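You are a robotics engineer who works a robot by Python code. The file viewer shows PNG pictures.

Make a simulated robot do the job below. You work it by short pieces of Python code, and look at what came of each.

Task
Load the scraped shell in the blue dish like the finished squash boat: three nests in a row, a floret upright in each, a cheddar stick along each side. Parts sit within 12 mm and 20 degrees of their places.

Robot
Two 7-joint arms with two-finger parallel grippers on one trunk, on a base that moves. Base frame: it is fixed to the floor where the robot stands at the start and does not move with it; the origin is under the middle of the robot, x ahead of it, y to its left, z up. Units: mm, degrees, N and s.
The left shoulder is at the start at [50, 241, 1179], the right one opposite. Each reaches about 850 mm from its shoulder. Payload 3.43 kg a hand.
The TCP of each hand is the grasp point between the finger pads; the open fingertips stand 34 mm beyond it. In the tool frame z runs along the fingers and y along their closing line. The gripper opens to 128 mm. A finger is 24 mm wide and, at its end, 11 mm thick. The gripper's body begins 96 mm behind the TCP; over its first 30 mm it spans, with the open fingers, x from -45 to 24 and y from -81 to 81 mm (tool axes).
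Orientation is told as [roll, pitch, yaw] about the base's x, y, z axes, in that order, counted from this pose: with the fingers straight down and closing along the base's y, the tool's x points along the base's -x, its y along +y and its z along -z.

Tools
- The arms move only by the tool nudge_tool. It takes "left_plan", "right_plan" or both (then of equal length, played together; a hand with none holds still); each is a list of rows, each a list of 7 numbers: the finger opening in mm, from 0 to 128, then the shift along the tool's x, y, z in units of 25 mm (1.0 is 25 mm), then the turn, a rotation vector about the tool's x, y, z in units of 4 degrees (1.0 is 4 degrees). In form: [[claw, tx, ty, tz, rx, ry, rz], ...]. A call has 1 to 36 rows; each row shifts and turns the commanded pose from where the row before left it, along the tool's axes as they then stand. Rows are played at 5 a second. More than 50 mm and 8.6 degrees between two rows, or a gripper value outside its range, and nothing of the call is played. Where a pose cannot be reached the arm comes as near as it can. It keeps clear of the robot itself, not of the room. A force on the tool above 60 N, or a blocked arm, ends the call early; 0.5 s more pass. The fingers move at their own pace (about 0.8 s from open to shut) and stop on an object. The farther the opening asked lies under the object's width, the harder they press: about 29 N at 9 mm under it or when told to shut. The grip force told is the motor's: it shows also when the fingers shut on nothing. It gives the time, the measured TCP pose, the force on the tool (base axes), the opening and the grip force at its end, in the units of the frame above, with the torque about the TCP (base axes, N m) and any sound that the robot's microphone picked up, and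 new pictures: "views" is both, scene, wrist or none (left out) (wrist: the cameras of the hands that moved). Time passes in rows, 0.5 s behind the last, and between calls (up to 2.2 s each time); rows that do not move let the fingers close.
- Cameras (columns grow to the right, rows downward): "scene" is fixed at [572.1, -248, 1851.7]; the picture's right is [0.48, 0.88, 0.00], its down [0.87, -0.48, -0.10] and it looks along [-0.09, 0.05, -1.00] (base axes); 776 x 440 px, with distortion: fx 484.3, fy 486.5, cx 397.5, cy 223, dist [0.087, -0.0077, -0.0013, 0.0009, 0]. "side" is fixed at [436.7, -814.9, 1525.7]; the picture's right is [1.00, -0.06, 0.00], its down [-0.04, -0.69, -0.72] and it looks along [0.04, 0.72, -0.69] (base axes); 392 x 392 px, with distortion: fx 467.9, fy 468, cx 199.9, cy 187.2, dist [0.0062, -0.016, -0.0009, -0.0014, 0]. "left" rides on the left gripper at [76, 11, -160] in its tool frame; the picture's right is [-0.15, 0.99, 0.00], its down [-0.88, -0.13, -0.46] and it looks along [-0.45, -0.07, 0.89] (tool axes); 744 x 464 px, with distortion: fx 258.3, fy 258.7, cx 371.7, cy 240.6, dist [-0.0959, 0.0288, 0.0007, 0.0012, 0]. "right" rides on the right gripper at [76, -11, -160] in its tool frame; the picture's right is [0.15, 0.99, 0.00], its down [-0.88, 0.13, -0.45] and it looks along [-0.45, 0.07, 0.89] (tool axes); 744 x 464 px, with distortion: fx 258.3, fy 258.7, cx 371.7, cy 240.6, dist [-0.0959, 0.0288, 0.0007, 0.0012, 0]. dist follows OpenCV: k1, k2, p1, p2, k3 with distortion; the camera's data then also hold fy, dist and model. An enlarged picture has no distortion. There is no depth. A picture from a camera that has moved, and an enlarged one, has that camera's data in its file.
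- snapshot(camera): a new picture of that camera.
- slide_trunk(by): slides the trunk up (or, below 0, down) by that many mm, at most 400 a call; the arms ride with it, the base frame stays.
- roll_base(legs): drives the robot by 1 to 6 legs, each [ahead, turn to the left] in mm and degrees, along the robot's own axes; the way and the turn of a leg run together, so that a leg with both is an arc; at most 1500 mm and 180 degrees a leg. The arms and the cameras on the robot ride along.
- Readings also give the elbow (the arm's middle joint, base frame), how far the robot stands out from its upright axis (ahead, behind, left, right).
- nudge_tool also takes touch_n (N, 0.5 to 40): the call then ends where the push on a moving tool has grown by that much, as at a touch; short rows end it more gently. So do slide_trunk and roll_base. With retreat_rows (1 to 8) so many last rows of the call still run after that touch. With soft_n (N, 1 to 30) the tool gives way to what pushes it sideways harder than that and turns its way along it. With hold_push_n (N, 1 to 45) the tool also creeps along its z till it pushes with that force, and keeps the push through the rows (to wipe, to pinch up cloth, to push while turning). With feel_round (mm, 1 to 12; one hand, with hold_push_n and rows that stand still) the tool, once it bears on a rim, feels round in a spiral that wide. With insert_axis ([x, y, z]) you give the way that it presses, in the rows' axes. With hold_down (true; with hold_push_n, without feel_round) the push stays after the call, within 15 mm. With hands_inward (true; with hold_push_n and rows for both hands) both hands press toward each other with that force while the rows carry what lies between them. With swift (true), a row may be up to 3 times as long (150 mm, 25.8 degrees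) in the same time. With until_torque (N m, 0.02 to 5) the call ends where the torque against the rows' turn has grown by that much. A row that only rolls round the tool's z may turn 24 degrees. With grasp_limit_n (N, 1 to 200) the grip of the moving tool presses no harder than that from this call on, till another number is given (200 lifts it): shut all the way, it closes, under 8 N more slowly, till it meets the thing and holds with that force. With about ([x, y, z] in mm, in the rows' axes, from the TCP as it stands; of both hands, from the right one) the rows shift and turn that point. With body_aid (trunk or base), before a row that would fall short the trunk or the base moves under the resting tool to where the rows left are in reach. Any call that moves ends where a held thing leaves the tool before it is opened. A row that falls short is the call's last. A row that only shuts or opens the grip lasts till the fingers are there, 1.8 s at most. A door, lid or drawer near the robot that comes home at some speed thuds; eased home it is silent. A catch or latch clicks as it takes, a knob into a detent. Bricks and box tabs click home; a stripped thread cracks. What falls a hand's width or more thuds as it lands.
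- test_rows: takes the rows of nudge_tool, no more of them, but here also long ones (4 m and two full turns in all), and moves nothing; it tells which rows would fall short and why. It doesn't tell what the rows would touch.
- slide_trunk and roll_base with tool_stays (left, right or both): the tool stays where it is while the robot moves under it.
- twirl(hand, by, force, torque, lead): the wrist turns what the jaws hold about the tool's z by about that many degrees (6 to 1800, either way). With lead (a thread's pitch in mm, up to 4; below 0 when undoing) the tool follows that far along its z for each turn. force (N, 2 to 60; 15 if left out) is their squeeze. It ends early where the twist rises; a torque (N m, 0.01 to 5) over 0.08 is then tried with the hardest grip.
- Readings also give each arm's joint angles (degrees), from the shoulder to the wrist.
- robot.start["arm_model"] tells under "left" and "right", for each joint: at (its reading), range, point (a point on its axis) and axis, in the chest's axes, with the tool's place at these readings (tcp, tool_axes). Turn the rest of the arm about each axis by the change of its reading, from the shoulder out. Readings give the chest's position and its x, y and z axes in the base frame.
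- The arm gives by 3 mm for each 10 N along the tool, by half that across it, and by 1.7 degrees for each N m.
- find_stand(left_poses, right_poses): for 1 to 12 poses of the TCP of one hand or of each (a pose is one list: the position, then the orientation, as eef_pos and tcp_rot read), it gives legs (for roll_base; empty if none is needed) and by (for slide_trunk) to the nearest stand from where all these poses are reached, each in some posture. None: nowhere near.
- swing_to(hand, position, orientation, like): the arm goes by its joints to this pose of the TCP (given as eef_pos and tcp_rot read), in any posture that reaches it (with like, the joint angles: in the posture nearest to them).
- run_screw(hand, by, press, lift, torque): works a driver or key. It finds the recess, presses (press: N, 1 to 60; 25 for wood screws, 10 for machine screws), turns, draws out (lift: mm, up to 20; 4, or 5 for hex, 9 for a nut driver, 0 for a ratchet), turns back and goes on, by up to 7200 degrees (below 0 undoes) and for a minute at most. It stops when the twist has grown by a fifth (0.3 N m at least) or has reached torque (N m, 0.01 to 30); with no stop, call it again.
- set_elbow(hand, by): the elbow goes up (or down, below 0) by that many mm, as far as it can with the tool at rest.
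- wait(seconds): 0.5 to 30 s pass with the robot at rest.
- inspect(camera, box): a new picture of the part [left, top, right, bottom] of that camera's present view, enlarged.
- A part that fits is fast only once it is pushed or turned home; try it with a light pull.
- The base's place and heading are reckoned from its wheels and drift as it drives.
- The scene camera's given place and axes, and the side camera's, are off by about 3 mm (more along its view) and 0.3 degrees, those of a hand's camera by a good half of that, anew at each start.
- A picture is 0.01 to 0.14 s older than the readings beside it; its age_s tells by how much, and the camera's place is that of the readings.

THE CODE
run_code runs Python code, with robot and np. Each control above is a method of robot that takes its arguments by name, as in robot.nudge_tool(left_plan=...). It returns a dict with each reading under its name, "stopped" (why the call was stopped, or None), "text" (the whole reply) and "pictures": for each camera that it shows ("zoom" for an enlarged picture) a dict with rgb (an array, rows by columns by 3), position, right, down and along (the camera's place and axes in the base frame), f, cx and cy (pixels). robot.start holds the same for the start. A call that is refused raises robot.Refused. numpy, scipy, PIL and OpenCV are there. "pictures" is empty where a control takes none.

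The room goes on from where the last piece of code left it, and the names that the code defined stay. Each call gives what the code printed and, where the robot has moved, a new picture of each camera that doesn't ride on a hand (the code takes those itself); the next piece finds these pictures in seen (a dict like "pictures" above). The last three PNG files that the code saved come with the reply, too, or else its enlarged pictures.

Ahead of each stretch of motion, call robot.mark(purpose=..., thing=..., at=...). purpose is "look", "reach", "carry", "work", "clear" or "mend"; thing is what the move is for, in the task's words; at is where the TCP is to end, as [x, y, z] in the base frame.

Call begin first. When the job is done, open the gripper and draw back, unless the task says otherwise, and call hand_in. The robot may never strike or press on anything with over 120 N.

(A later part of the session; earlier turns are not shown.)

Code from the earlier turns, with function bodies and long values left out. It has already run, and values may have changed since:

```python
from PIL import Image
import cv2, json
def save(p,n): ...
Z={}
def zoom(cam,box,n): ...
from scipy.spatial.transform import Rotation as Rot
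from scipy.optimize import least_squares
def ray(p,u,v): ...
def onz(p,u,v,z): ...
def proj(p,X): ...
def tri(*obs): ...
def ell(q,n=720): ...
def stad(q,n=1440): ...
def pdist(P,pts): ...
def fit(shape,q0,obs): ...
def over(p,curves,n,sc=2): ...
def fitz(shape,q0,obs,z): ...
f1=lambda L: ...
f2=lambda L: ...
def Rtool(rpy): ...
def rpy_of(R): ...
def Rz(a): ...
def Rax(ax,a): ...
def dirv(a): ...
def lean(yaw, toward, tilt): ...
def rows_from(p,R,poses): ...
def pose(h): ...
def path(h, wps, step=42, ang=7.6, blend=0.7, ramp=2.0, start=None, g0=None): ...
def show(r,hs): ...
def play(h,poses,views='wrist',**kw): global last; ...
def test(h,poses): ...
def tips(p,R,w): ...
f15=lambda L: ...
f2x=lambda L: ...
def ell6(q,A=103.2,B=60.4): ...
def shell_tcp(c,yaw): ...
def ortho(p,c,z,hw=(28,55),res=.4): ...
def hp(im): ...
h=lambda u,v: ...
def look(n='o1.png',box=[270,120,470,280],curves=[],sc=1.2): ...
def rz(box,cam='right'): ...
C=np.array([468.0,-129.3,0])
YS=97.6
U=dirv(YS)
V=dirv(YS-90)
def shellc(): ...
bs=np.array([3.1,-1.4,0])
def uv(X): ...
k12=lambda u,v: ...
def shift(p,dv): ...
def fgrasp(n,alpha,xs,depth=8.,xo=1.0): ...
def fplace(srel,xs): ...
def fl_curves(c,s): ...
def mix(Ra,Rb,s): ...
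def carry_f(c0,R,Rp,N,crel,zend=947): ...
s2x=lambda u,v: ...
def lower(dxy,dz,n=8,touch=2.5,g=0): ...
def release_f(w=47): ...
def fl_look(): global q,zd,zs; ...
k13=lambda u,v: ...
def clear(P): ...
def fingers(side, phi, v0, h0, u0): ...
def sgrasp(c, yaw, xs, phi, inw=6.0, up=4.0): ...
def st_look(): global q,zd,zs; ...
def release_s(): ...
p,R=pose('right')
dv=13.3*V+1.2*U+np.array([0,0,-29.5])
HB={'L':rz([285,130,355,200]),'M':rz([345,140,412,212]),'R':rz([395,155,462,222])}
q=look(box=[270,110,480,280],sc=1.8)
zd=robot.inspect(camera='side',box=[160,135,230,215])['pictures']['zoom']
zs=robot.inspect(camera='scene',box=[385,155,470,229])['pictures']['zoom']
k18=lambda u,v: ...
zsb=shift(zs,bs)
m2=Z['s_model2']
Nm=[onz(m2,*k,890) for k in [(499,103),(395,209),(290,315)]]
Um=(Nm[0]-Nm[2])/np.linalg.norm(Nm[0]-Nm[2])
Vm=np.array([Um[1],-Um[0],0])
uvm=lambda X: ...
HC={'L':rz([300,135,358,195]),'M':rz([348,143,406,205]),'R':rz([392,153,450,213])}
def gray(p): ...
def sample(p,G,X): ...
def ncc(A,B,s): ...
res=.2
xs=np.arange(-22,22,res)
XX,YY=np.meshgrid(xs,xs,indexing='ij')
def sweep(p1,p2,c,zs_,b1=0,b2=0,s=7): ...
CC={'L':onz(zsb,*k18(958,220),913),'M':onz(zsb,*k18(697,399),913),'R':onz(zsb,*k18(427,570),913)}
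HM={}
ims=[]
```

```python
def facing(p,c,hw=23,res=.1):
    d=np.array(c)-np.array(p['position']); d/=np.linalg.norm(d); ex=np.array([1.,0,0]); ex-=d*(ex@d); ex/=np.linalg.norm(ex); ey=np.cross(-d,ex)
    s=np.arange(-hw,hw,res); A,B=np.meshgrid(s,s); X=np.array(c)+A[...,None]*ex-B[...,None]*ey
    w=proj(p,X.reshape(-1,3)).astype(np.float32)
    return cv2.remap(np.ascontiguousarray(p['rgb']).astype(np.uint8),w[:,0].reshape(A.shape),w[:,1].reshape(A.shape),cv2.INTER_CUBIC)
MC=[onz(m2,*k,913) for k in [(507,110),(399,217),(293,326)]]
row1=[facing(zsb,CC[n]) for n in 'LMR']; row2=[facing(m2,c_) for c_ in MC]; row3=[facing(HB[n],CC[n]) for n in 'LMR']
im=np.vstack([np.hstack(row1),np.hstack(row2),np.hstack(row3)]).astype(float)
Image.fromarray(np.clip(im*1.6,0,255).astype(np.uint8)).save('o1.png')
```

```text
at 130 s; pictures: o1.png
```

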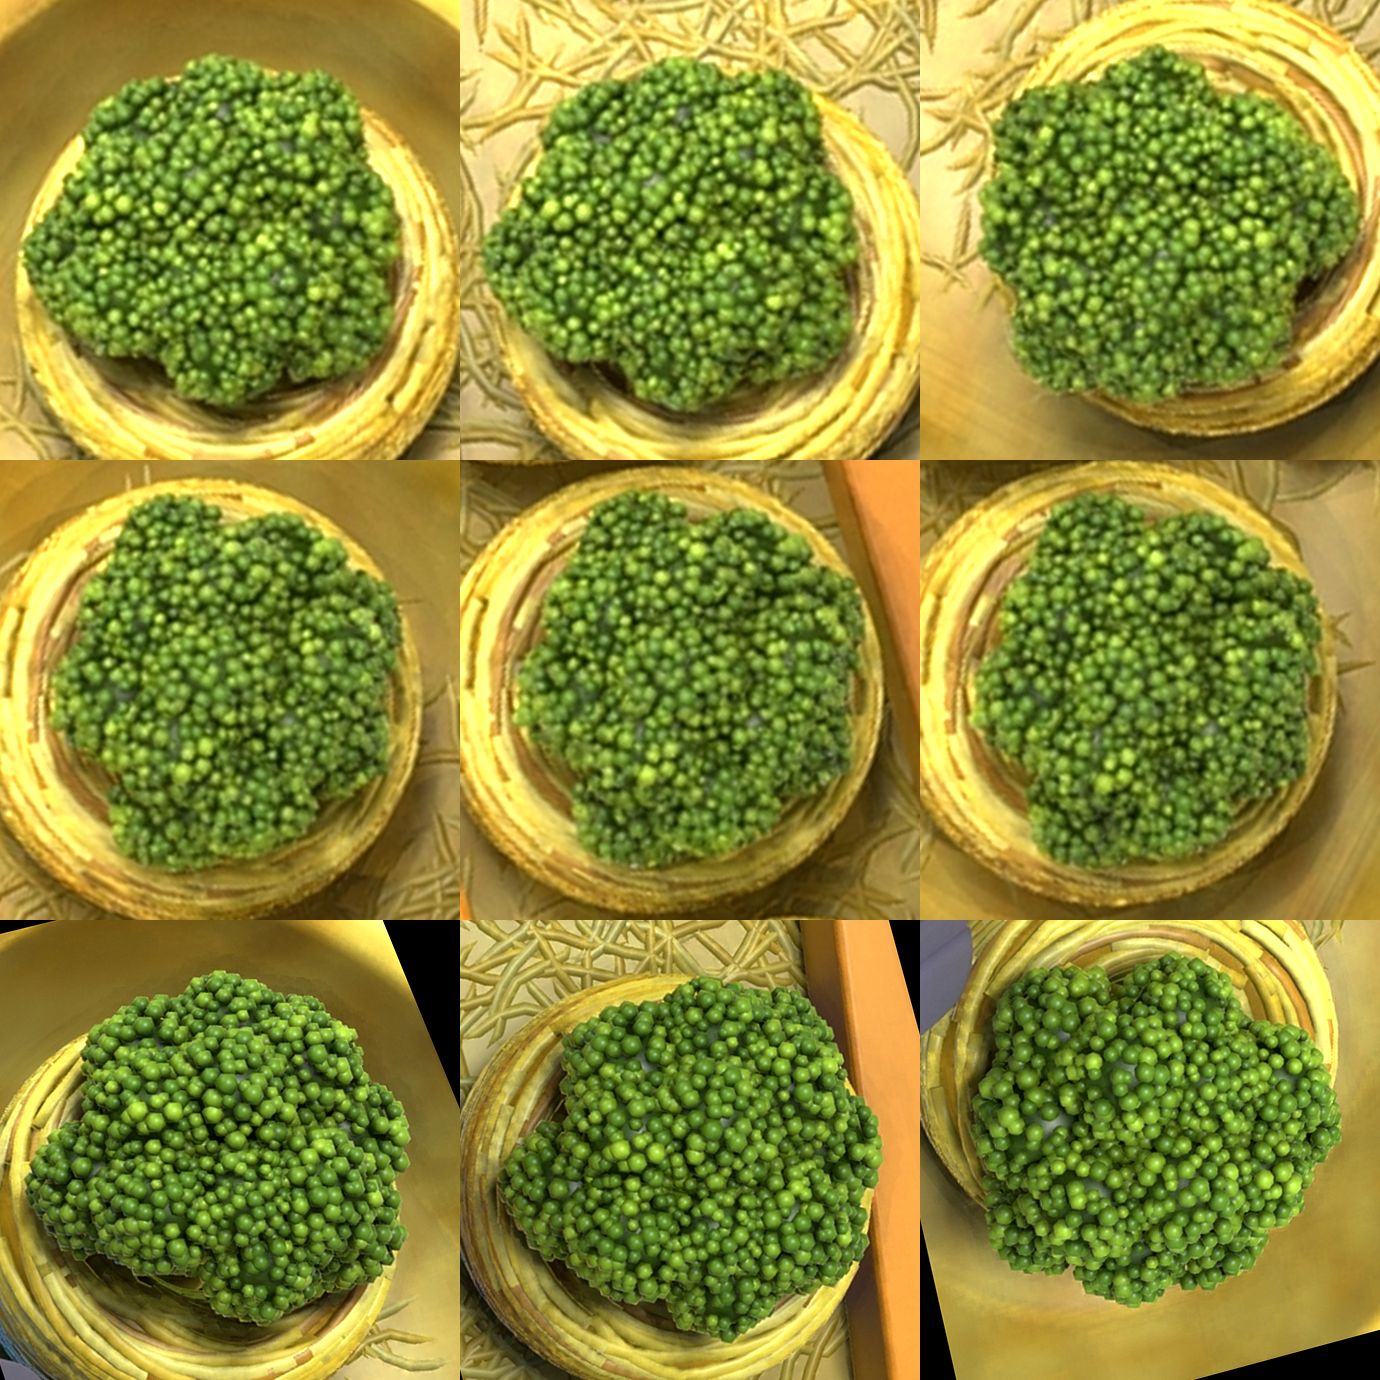

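```python
RES=.2
def frame(p,c,rot=0):
    d=np.array(c)-np.array(p['position']); d/=np.linalg.norm(d); ex=np.array([1.,0,0]); ex-=d*(ex@d); ex/=np.linalg.norm(ex); ey=np.cross(-d,ex)
    cr,sr=np.cos(np.radians(rot)),np.sin(np.radians(rot)); return cr*ex+sr*ey,-sr*ex+cr*ey,d
SS=np.arange(-26,26,RES); GA,GB=np.meshgrid(SS,SS)
def fimg(p,c,rot=0,blur=0):
    ex,ey,d=frame(p,c,rot); X=np.array(c)+GA[...,None]*ex+GB[...,None]*ey
    rgb=np.asarray(p['rgb']).astype(np.float32)
    if blur: rgb=cv2.GaussianBlur(rgb,(0,0),blur)
    im=sample(p,rgb,X); g=np.log(im[...,0]+im[...,1]+10)
    return cv2.GaussianBlur(g,(0,0),1.3)-cv2.GaussianBlur(g,(0,0),9)
def match(A,B,hw=13,sr=24,rad=15.5,step=6):
    out=[];n=len(SS)
    for i in range(hw+sr,n-hw-sr,step):
        for j in range(hw+sr,n-hw-sr,step):
            if np.hypot(SS[i],SS[j])>rad: continue
            m=cv2.matchTemplate(B[i-hw-sr:i+hw+sr+1,j-hw-sr:j+hw+sr+1],A[i-hw:i+hw+1,j-hw:j+hw+1],cv2.TM_CCOEFF_NORMED)
            y,x=np.unravel_index(m.argmax(),m.shape)
            if not(0<y<2*sr and 0<x<2*sr): out.append((SS[j],SS[i],0,0,0)); continue
            dy=.5*(m[y-1,x]-m[y+1,x])/(m[y-1,x]-2*m[y,x]+m[y+1,x]); dx=.5*(m[y,x-1]-m[y,x+1])/(m[y,x-1]-2*m[y,x]+m[y,x+1])
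            out.append((SS[j],SS[i],SS[j]+(x+dx-sr)*RES,SS[i]+(y+dy-sr)*RES,m[y,x]))
    return np.array(out)
def bestrot(A,p,c):
    n=len(SS);T=A[n//2-42:n//2+42,n//2-42:n//2+42]
    sc=[(cv2.matchTemplate(fimg(p,c,r_)[n//2-70:n//2+70,n//2-70:n//2+70],T,cv2.TM_CCOEFF_NORMED).max(),r_) for r_ in range(0,360,3)]
    return max(sc)
A0=fimg(zsb,CC['M'])
VW={'Ls':(zsb,CC['L']),'Rs':(zsb,CC['R']),'m0':(m2,MC[0]),'m1':(m2,MC[1]),'m2':(m2,MC[2])}
for n in 'LMR': VW[n+'h']=(HB[n],CC[n]); VW[n+'c']=(HC[n],CC[n])
MT={};RT={}
for k,(p_,c_) in VW.items():
    s_,r_=bestrot(A0,p_,c_); RT[k]=r_; MT[k]=match(A0,fimg(p_,c_,r_)); print(k,round(float(s_),2),r_,(MT[k][:,4]>.62).sum(),len(MT[k]))
```

```text
Ls 0.92 0 531 532
Rs 0.67 177 354 532
m0 0.49 60 171 532
m1 0.48 60 152 532
m2 0.46 60 158 532
Lh 0.38 3 47 532
Lc 0.4 3 150 532
Mh 0.23 84 4 532
Mc 0.46 0 157 532
Rh 0.63 171 352 532
Rc 0.67 174 368 532
at 130 s; pictures: none, as the robot has not moved
```

```python
VW['Ms']=(zsb,CC['M'])
A0=fimg(zsb,CC['R']); MT={};RT={}
for k,(p_,c_) in VW.items():
    if k=='Rs': continue
    s_,r_=bestrot(A0,p_,c_); RT[k]=r_; MT[k]=match(A0,fimg(p_,c_,r_),sr=30); print(k,round(float(s_),2),r_,(MT[k][:,4]>.62).sum())
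def fray(k,xy,rot):
    p_,c_=VW[k]; ex,ey,d=frame(p_,c_,rot); X=c_+xy[0]*ex+xy[1]*ey; o=np.array(p_['position'],float); v=X-o; return o,v/np.linalg.norm(v)
def tri2(r1,r2):
    A=np.zeros((3,3));b=np.zeros(3)
    for o,d in (r1,r2): M=np.eye(3)-np.outer(d,d);A+=M;b+=M@o
    X=np.linalg.solve(A,b); n=np.cross(r1[1],r2[1]); n/=np.linalg.norm(n); return X,(r2[0]-r1[0])@n
for hk in ('Rh','Rc'):
    m=MT[hk]; P=[];E=[]
    for row in m:
        X,e=tri2(fray('Rs',row[:2],0),fray(hk,row[2:4],RT[hk])); P.append(X);E.append(e)
    P=np.array(P);E=np.array(E); ok=(m[:,4]>.6); ok&=abs(E-np.median(E[ok]))<.5; print(hk,ok.sum(),np.median(E[ok]),np.percentile(P[ok,2],[5,50,95]))
    P0=P[ok].mean(0); ROT={}
    for k in ['Ls','Ms','m0','m1','m2','Lc','Mc']:
        mm=MT[k]; good=ok&(mm[:,4]>.55); Q=P[good]-P0; Y=mm[good,2:4]
        exb,eyb,db_=frame(*VW['Rs'],0); ex,ey,d=frame(*VW[k],RT[k]); M0=np.array([ex,ey,d]).T@np.array([exb,eyb,db_]); dist=np.linalg.norm(VW[k][1]-np.array(VW[k][0]['position']))
        def f(x):
            W=Q@(Rot.from_rotvec(x[:3]).as_matrix()@M0).T; return (x[5]*np.stack([W@ex,W@ey],1)/(1+(W@d)[:,None]/dist)+x[3:5]-Y).ravel()
        rr=least_squares(f,[0,0,0,*np.median(Y-mm[good,:2],0),1],loss='cauchy',f_scale=.2); ROT[k]=Rot.from_rotvec(rr.x[:3]).as_matrix()@M0
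        print('  ',k,good.sum(),'med res %.2f scale %.3f'%(np.median(abs(rr.fun)),rr.x[5]))
    ax=[ROT[k].T@[0,0,1] for k in ('m0','m1','m2')]; print('R axis from each model floret',np.degrees(np.array(ax)[:,:2])); ax=np.mean(ax,0); ax/=np.linalg.norm(ax)
    for n,v in [('R',ax)]+[(k,ROT[k]@ax) for k in ('Ls','Lc','Ms','Mc')]: print(n,'tilt %.1f'%np.degrees(np.arccos(v[2])),'u,v',np.degrees([v@U,v@V]))
```

```text
Ls 0.6 183 309
m0 0.72 240 485
m1 0.7 240 460
m2 0.67 240 414
Lh 0.4 189 220
Lc 0.46 186 234
Mh 0.63 186 427
Mc 0.66 183 412
Rh 0.37 354 74
Rc 0.38 357 82
Ms 0.67 183 363
Rh 59 -1.115857285289702 [918.  921.  922.1]
   Ls 59 med res 0.03 scale 1.004
   Ms 59 med res 0.03 scale 1.001
   m0 57 med res 0.08 scale 1.002
   m1 58 med res 0.09 scale 1.009
   m2 59 med res 0.09 scale 1.004
   Lc 56 med res 0.05 scale 1.040
   Mc 59 med res 0.08 scale 1.028
R axis from each model floret [[ -7.  -16.9]
 [ -5.6   9.3]
 [ -6.8 -16.1]]
R tilt 10.5 u,v [-7.1 -7.6]
Ls tilt 10.4 u,v [8.1 6.3]
Lc tilt 8.5 u,v [ 8.4 -0.2]
Ms tilt 10.6 u,v [7.7 7.1]
Mc tilt 7.2 u,v [ 7.1 -1.4]
Rc 104 -0.46277764686777567 [918.9 921.6 922.5]
   Ls 104 med res 0.03 scale 1.005
   Ms 104 med res 0.03 scale 1.004
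   m0 103 med res 0.04 scale 1.007
   m1 103 med res 0.03 scale 1.006
   m2 104 med res 0.04 scale 1.007
   Lc 96 med res 0.06 scale 1.036
   Mc 104 med res 0.04 scale 1.039
R axis from each model floret [[-2.7 -9.5]
 [-2.6 -9.5]
 [-2.3 -8.8]]
R tilt 9.7 u,v [-8.9 -3.7]
Ls tilt 9.7 u,v [9.1 3.3]
Lc tilt 9.0 u,v [8.9 1.3]
Ms tilt 8.7 u,v [8.1 3.3]
Mc tilt 7.9 u,v [7.7 1.7]
at 130 s; pictures: none, as the robot has not moved
```

```python
cL=np.r_[CC['L'][:2],912.8]; print(cL, tri((HC['L'],*proj(HC['L'],cL)[0]),(zsb,*proj(zsb,cL)[0]))[0], tri((q,*k18(354,246)),(zd,(371+.5)/2.2-.5,(155+.5)/2.2-.5)))
Rg=lean(YS-180,YS,18); crel=np.array([1.,0,27.5]); g=cL-Rg@crel
print('corners',[(uv(g+Rg@[x,0,34]),round((g+Rg@[x,0,34])[2],1)) for x in(12,-12)])
p,R=pose('right')
ps=path('right',[(56,(p+g)/2*[1,1,0]+[-6,0,984],mix(R,Rg,.5)),(50,g-36*Rg[:,2]+[0,0,4],mix(R,Rg,.96)),(48,g-26*Rg[:,2],Rg,.5)])
print('lowest tip on the way',min(min((P_+S_@[x,y,34])[2] for x in(12,-12) for y in(40,-40)) for _,P_,S_ in ps))
if test('right',ps+[(48,g,Rg)]):
    robot.mark(purpose='mend',thing='nest',at=list(map(float,g)))
    r=play('right',ps); p,R=pose('right'); print(g-26*Rg[:,2])
    q=look(curves=fl_curves(cL,np.array([0,0,-1.]))+tips(p,R,r['right_gripper_width'])+shellc(),sc=1.5)
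```

```text
[463.  -67.7 912.8] [463.  -67.8 912.8] (array([461.3, -66. , 911.3]), [0.6, 0.6])
corners [(array([74.2,  3.2]), np.float64(910.0)), (array([51.3,  3.2]), np.float64(902.6))]
lowest tip on the way 927.3283811408812
16 every row is in reach
t 133.4 stopped None
right [466.8, -83.9, 963.3] [-0.2, 17.6, -82.5] F [0.7, 0.1, -0.1] M [-0.01, 0.04, -0.02] w 48.7 g 0.0 J [91.2, 36.0, -91.6, 96.7, -78.1, 75.2, -38.4]
right joints allow a turn about the tool's z of: [240.0, -130.0]
[465.3 -85.1 963.4]
at 133 s; pictures: scene, side, o1.png
```

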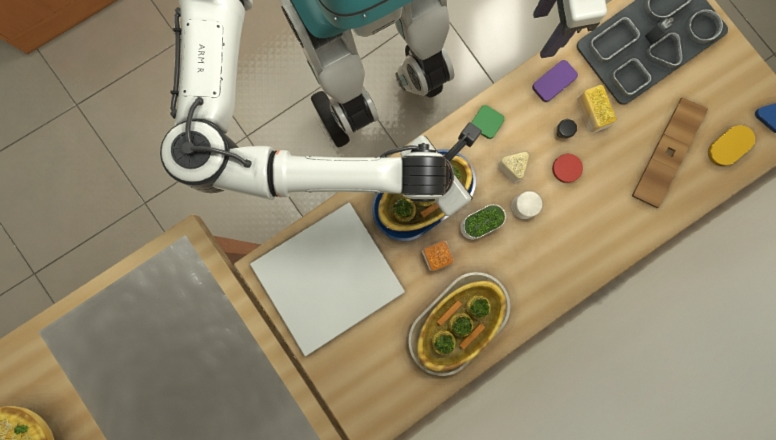

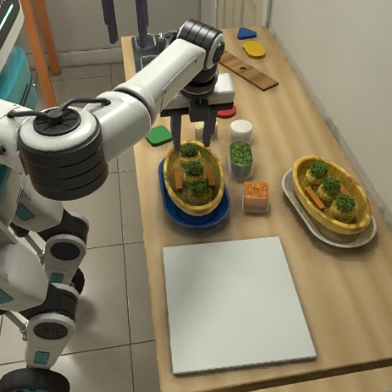

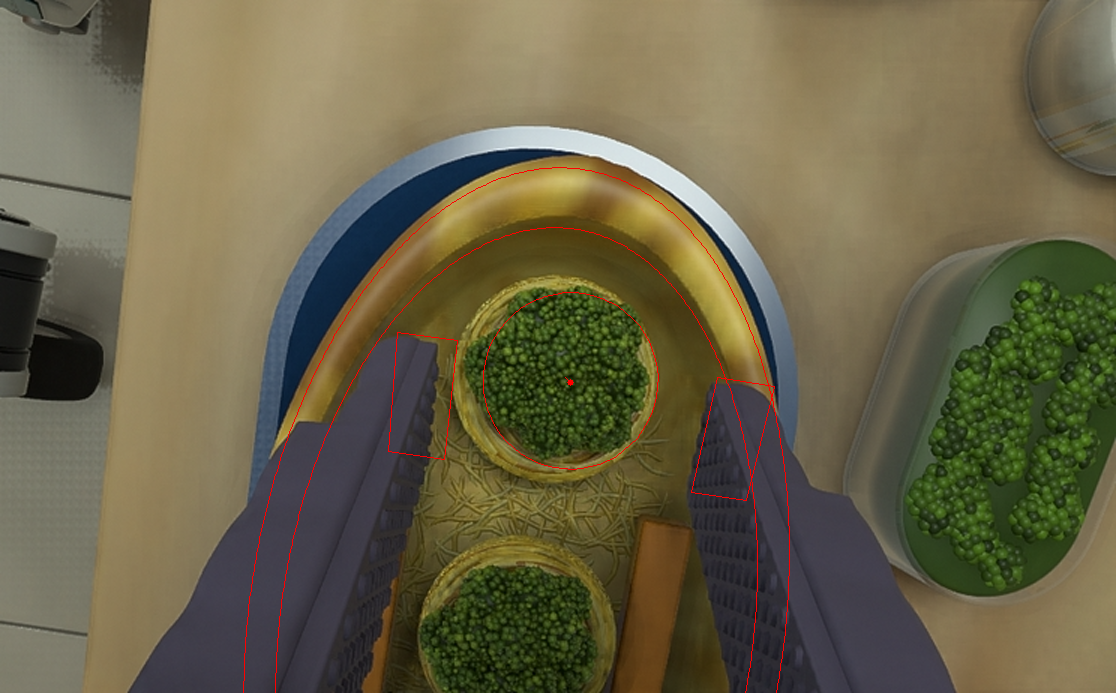

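```python
p,R=pose('right'); dv=26*R[:,2]-2.6*V+[0,0,.5]
r=play('right',[(47,p+26*R[:,2]*s+(dv-26*R[:,2])*min(1,3*s),R) for s in np.linspace(0,1,7)[1:]],touch_n=2.5,views='none')
p,R=pose('right'); print('crown in tool',R.T@(cL-p))
if r['stopped'] is None: r=play('right',[(0,p,R),(0,p,R)],grasp_limit_n=10)
q=look(curves=shellc(),sc=1.5)
zd=robot.inspect(camera='side',box=[160,135,230,215])['pictures']['zoom'];over(zd,[],'o2.png',2.2)
```

```text
t 135.0 stopped None
right [464.8, -77.2, 940.3] [-0.2, 17.6, -82.5] F [0.3, 0.4, -0.6] M [-0.02, 0.03, -0.04] w 47.9 g 0.0 J [89.0, 35.0, -92.7, 96.7, -80.4, 72.9, -37.8]
right joints allow a turn about the tool's z of: [230.0, -130.0]
crown in tool [ 0.9 -0.5 29.1]
t 136.7 stopped None
right [464.7, -77.5, 940.1] [0.2, 18.0, -82.4] F [0.8, 0.6, -0.5] M [0.01, 0.0, 0.02] w 37.2 g 8.0 J [88.8, 35.4, -92.6, 97.1, -80.5, 72.4, -37.9]
right joints allow a turn about the tool's z of: [230.0, -130.0]
at 137 s; pictures: scene, side, o1.png, o2.png
```

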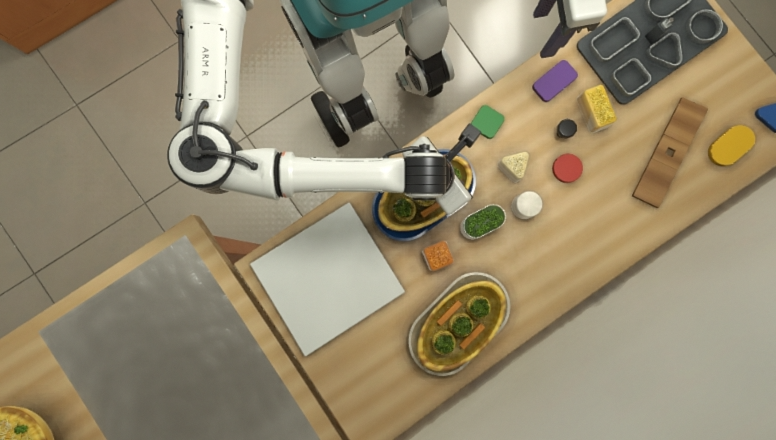

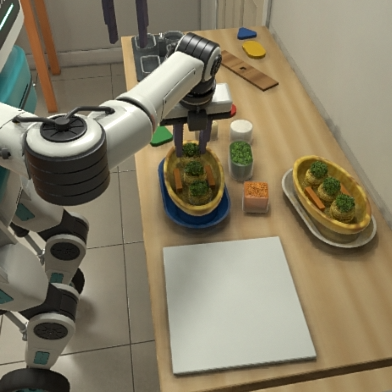

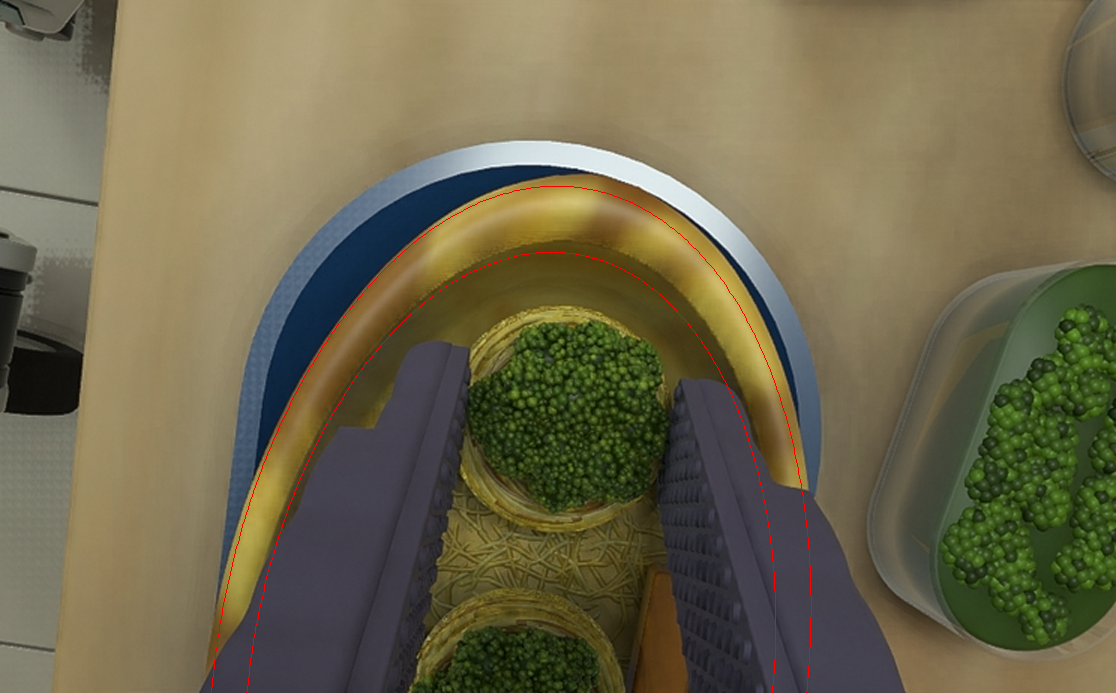

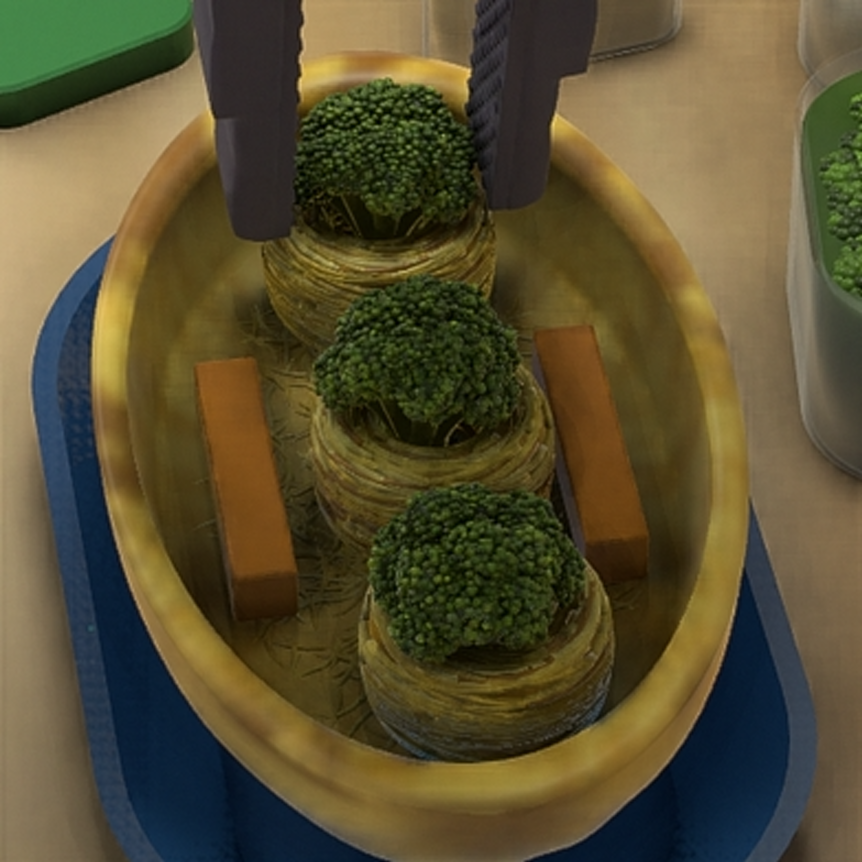

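```python
p,R=pose('right'); dv=-12.5*U-2.0*V
robot.mark(purpose='mend',thing='nest',at=list(map(float,p+dv)))
r=play('right',[(0,p+dv*s,R) for s in (.1,.28,.5,.72,.9,1)],touch_n=4)
q=look(box=[260,120,480,300],curves=[ell([*(C+48.5*U)[:2],891,23,23,0])],sc=1.5)
zd=robot.inspect(camera='side',box=[160,135,230,215])['pictures']['zoom'];over(zd,[],'o2.png',2.2)
```

```text
t 138.2 stopped None
right [462.5, -91.6, 939.4] [0.2, 18.0, -82.4] F [-0.5, 0.4, 0.7] M [0.01, 0.03, -0.03] w 37.2 g 8.4 J [88.7, 37.5, -92.4, 98.2, -80.3, 72.7, -38.9]
right joints allow a turn about the tool's z of: [230.0, -130.0]
at 138 s; pictures: scene, side, o1.png, o2.png
```

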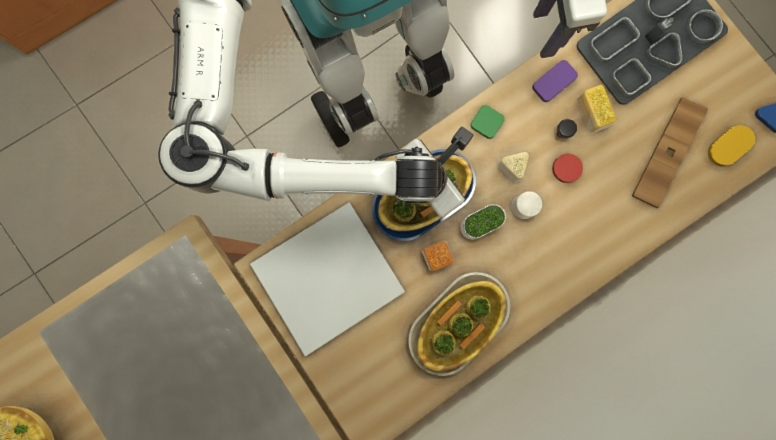

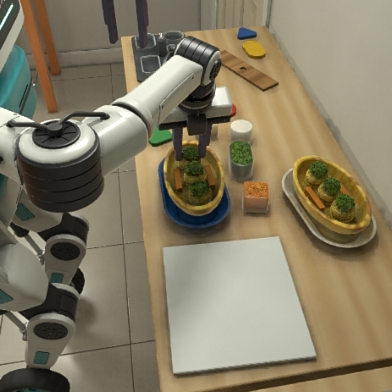

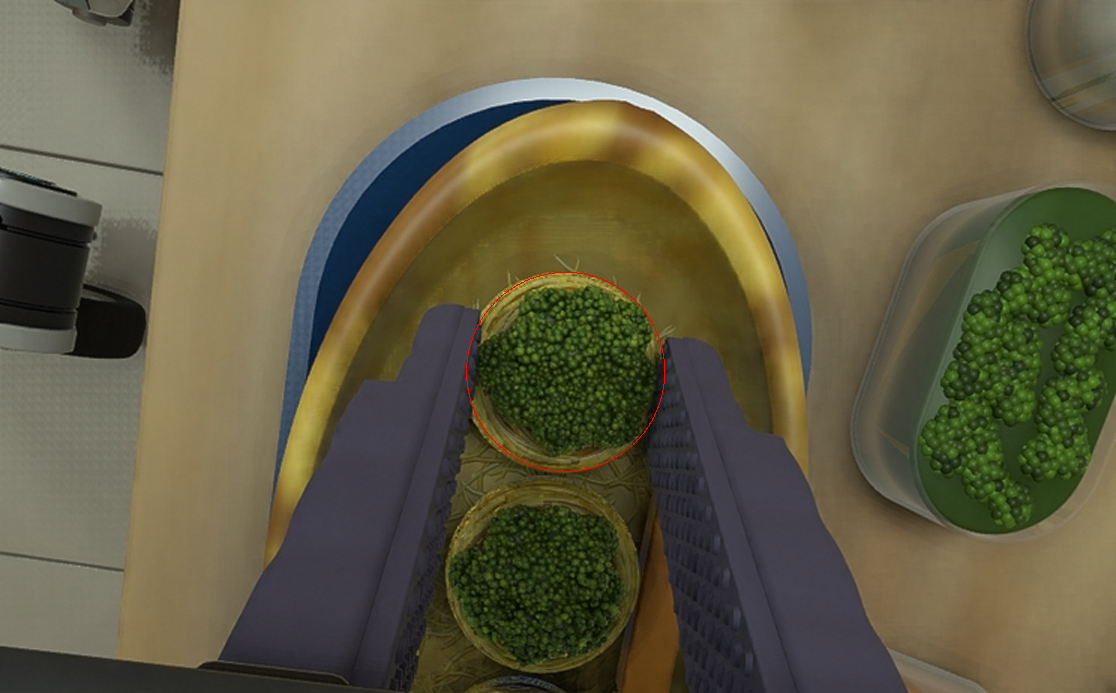

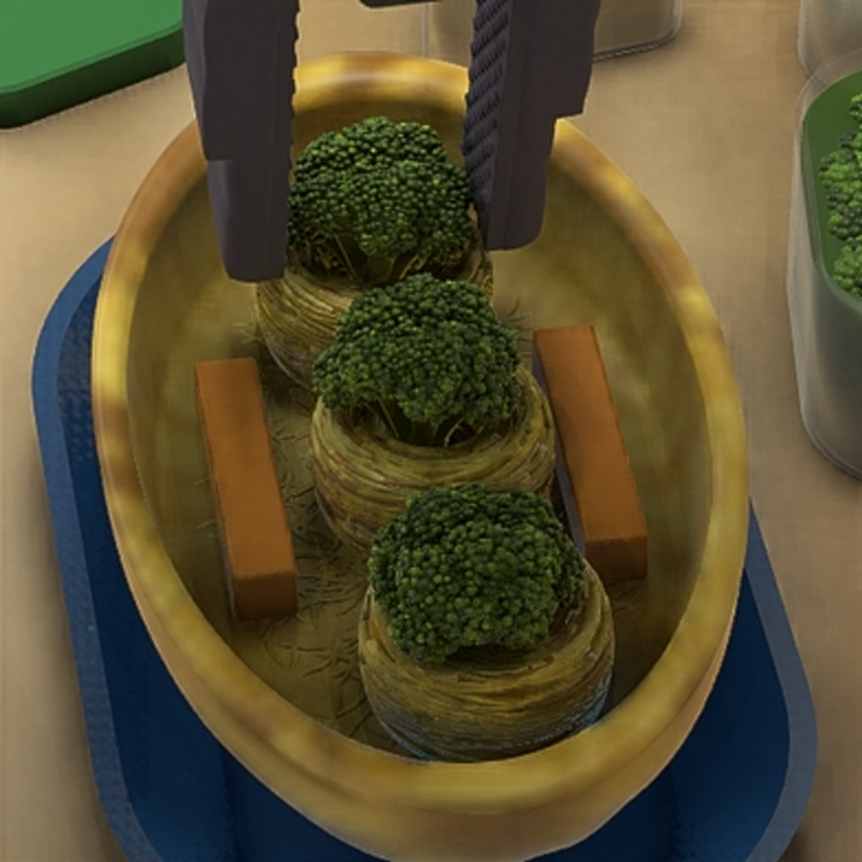

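```python
p,R=pose('right'); rest=np.array([320.,-300.,1060.])
robot.mark(purpose='clear',thing='floret',at=list(map(float,rest)))
ps=[(46,p,R),(46,p,R)]+path('right',[(48,p-22*R[:,2]+[0,0,28],R,.6),(60,p+[-20,-45,100],R),(90,rest,Rtool([0,0,-70]))],start=(p,R),g0=46,step=38)
if test('right',ps):
    r=play('right',ps,views='none')
    zs=robot.inspect(camera='scene',box=[372,148,482,244])['pictures']['zoom'];over(zs,[],'o3.png',1.8)
    zd=robot.inspect(camera='side',box=[160,135,230,215])['pictures']['zoom'];over(zd,[],'o2.png',2.2)
    zs2=robot.inspect(camera='scene',box=[385,155,470,229])['pictures']['zoom']
    a0=robot.start['pictures']['scene']['rgb'].astype(float); a1=robot.snapshot(camera='scene')['pictures']['scene']['rgb'].astype(float)
    Image.fromarray(np.clip(abs(a1-a0)*3,0,255).astype(np.uint8)).save('o1.png')
```

```text
14 every row is in reach
t 142.2 stopped None
right [319.2, -298.2, 1060.5] [-0.3, -0.2, -70.2] F [0.8, -0.7, -0.2] M [-0.01, 0.01, 0.0] w 93.0 g 0.1 J [107.0, 73.6, -84.6, 129.4, -72.1, 103.8, -51.6]
right joints allow a turn about the tool's z of: [220.0, -120.0]
at 142 s; pictures: scene, side, o3.png, o2.png, o1.png
```

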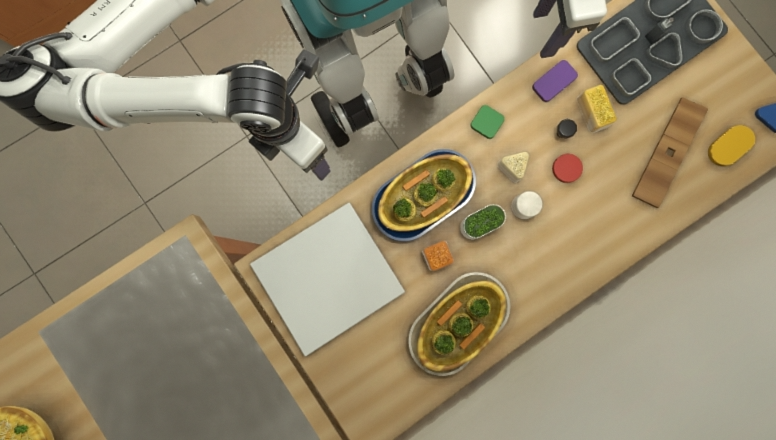

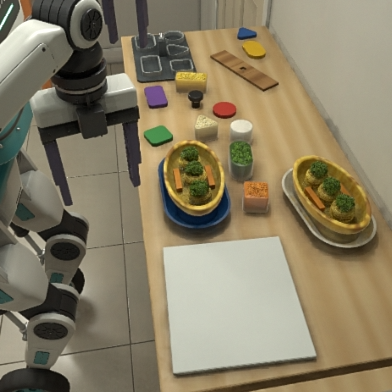

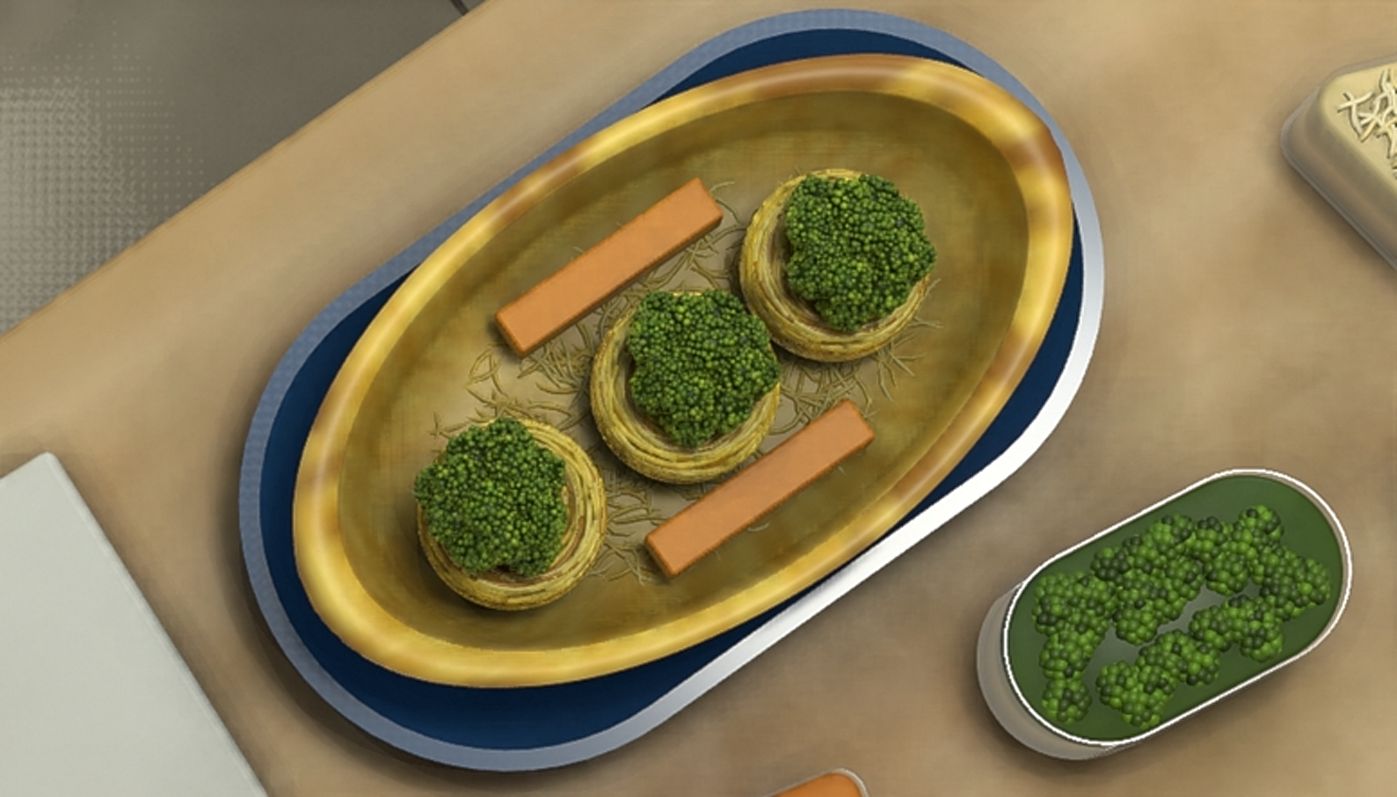

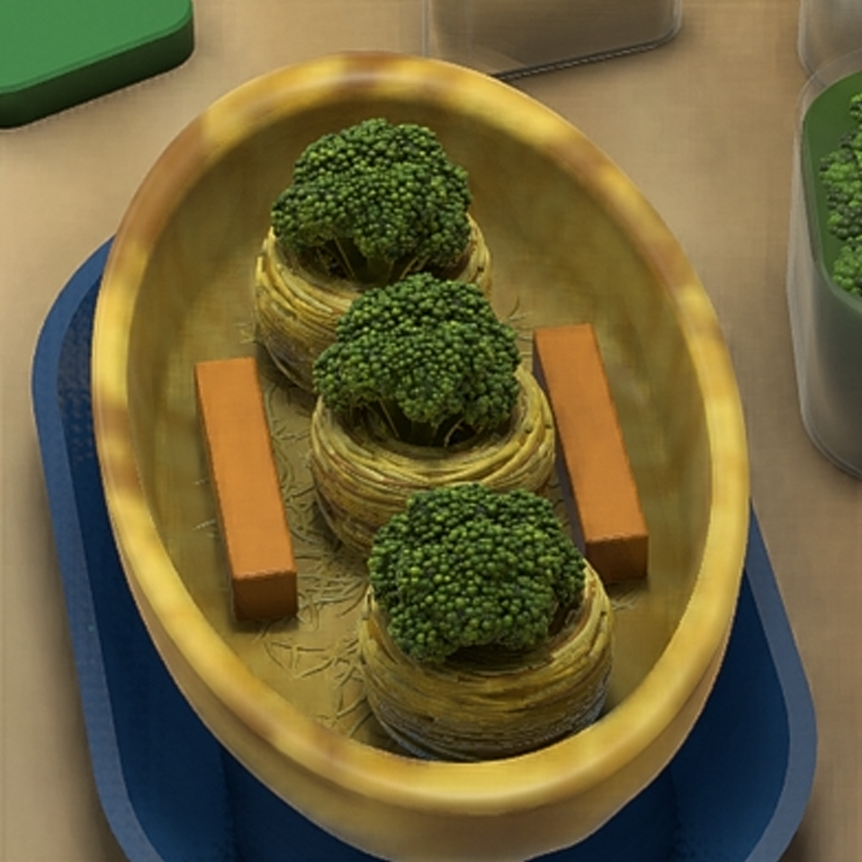

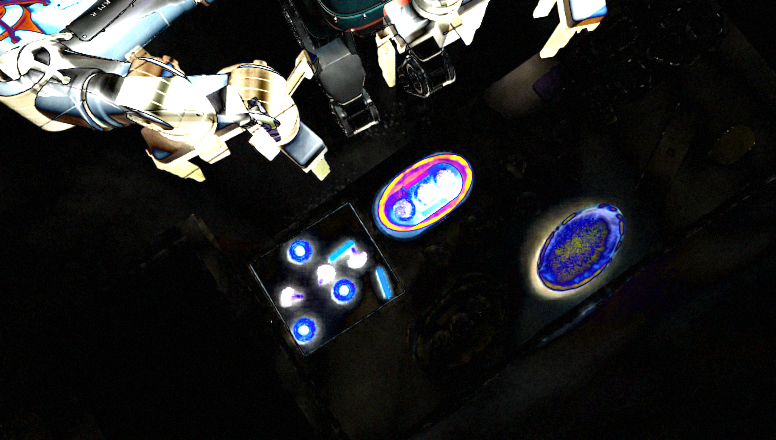

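```python
K=lambda L:[k18(*k) for k in L]
qs_,e=fitz(ell,[465,-128,104,59,97],[(zs,K([(880,54),(970,73),(1045,125),(1073,210),(1058,305),(1000,415),(915,512),(790,598),(650,660),(510,688),(400,671),(325,618),(293,520),(318,410),(385,305),(470,215),(600,130),(740,73)]))],903)
qd_,e2=fitz(stad,[462,-126,116,65,97],[(zs,K([(840,9),(950,37),(1050,120),(1100,240),(1090,370),(1030,462),(850,590),(650,730),(500,771),(370,740),(275,645),(239,510),(270,385),(330,306),(520,172),(700,47)]))],866)
print('shell',qs_,e,'dish',qd_,e2)
u_,v_=dirv(qs_[5]),dirv(qs_[5]-90); f_=lambda k,z:np.array([(onz(zs,*k18(*k),z)-qs_[:3])@u_,(onz(zs,*k18(*k),z)-qs_[:3])@v_])
for n,k,z,w in [('nest L',(836,266),891,(48,0)),('nest M',(686,389),891,(0,0)),('nest R',(512,514),891,(-48,0)),('floret L',(858,251),913,(48,0)),('floret M',(703,366),913,(0,0)),('floret R',(492,497),913,(-48,0))]:
    x=f_(k,z); print(n,x,'off %.1f'%np.linalg.norm(x-w))
for n,k1,k2,w in [('near',(710,197),(510,334),(0,-31)),('far',(861,419),(659,556),(0,31))]:
    x1,x2=f_(k1,890),f_(k2,890); print(n,(x1+x2)/2,'off %.1f'%np.linalg.norm((x1+x2)/2-w),'angle %.1f'%np.degrees(np.arctan2(*(x1-x2)[::-1])))
zb2=shift(zs2,bs); VW['L2']=(zb2,onz(shift(zs,bs),*k18(858,251),913)); k='L2'
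s_,r_=bestrot(A0,*VW[k]); mm=match(A0,fimg(*VW[k],r_),sr=30); good=ok_=(MT['Rc'][:,4]>.6)&(abs(E-np.median(E[MT['Rc'][:,4]>.6]))<.5)&(mm[:,4]>.55)
Q=P[good]-P0;Y=mm[good,2:4]; ex,ey,d=frame(*VW[k],r_); M0=np.array([ex,ey,d]).T@np.array([exb,eyb,db_]); dist=950
rr=least_squares(f,[0,0,0,*np.median(Y-mm[good,:2],0),1],loss='cauchy',f_scale=.2); v=Rot.from_rotvec(rr.x[:3]).as_matrix()@M0@ax
print('left floret tilt %.1f'%np.degrees(np.arccos(v[2])),good.sum(),np.median(abs(rr.fun)))
```

```text
shell [ 463.5 -126.4  903.   104.    59.8   94.8] 0.6526120396233678 dish [ 462.3 -126.8  866.   116.1   65.9   96.6] 0.9925358505295799
nest L [45.8 -2. ] off 3.0
nest M [-1.   3.1] off 3.3
nest R [-52.5   5.4] off 7.0
floret L [48.1  0.2] off 0.2
floret M [2.4 2.9] off 3.8
floret R [-56.    1.6] off 8.2
near [  0.6 -32.1] off 1.2 angle -1.4
far [ 0.8 32.6] off 1.8 angle -0.9
left floret tilt 10.1 104 0.031596103878336335
at 142 s; pictures: none, as the robot has not moved
```

Request:
hand_in()

```text
Handed in.
```

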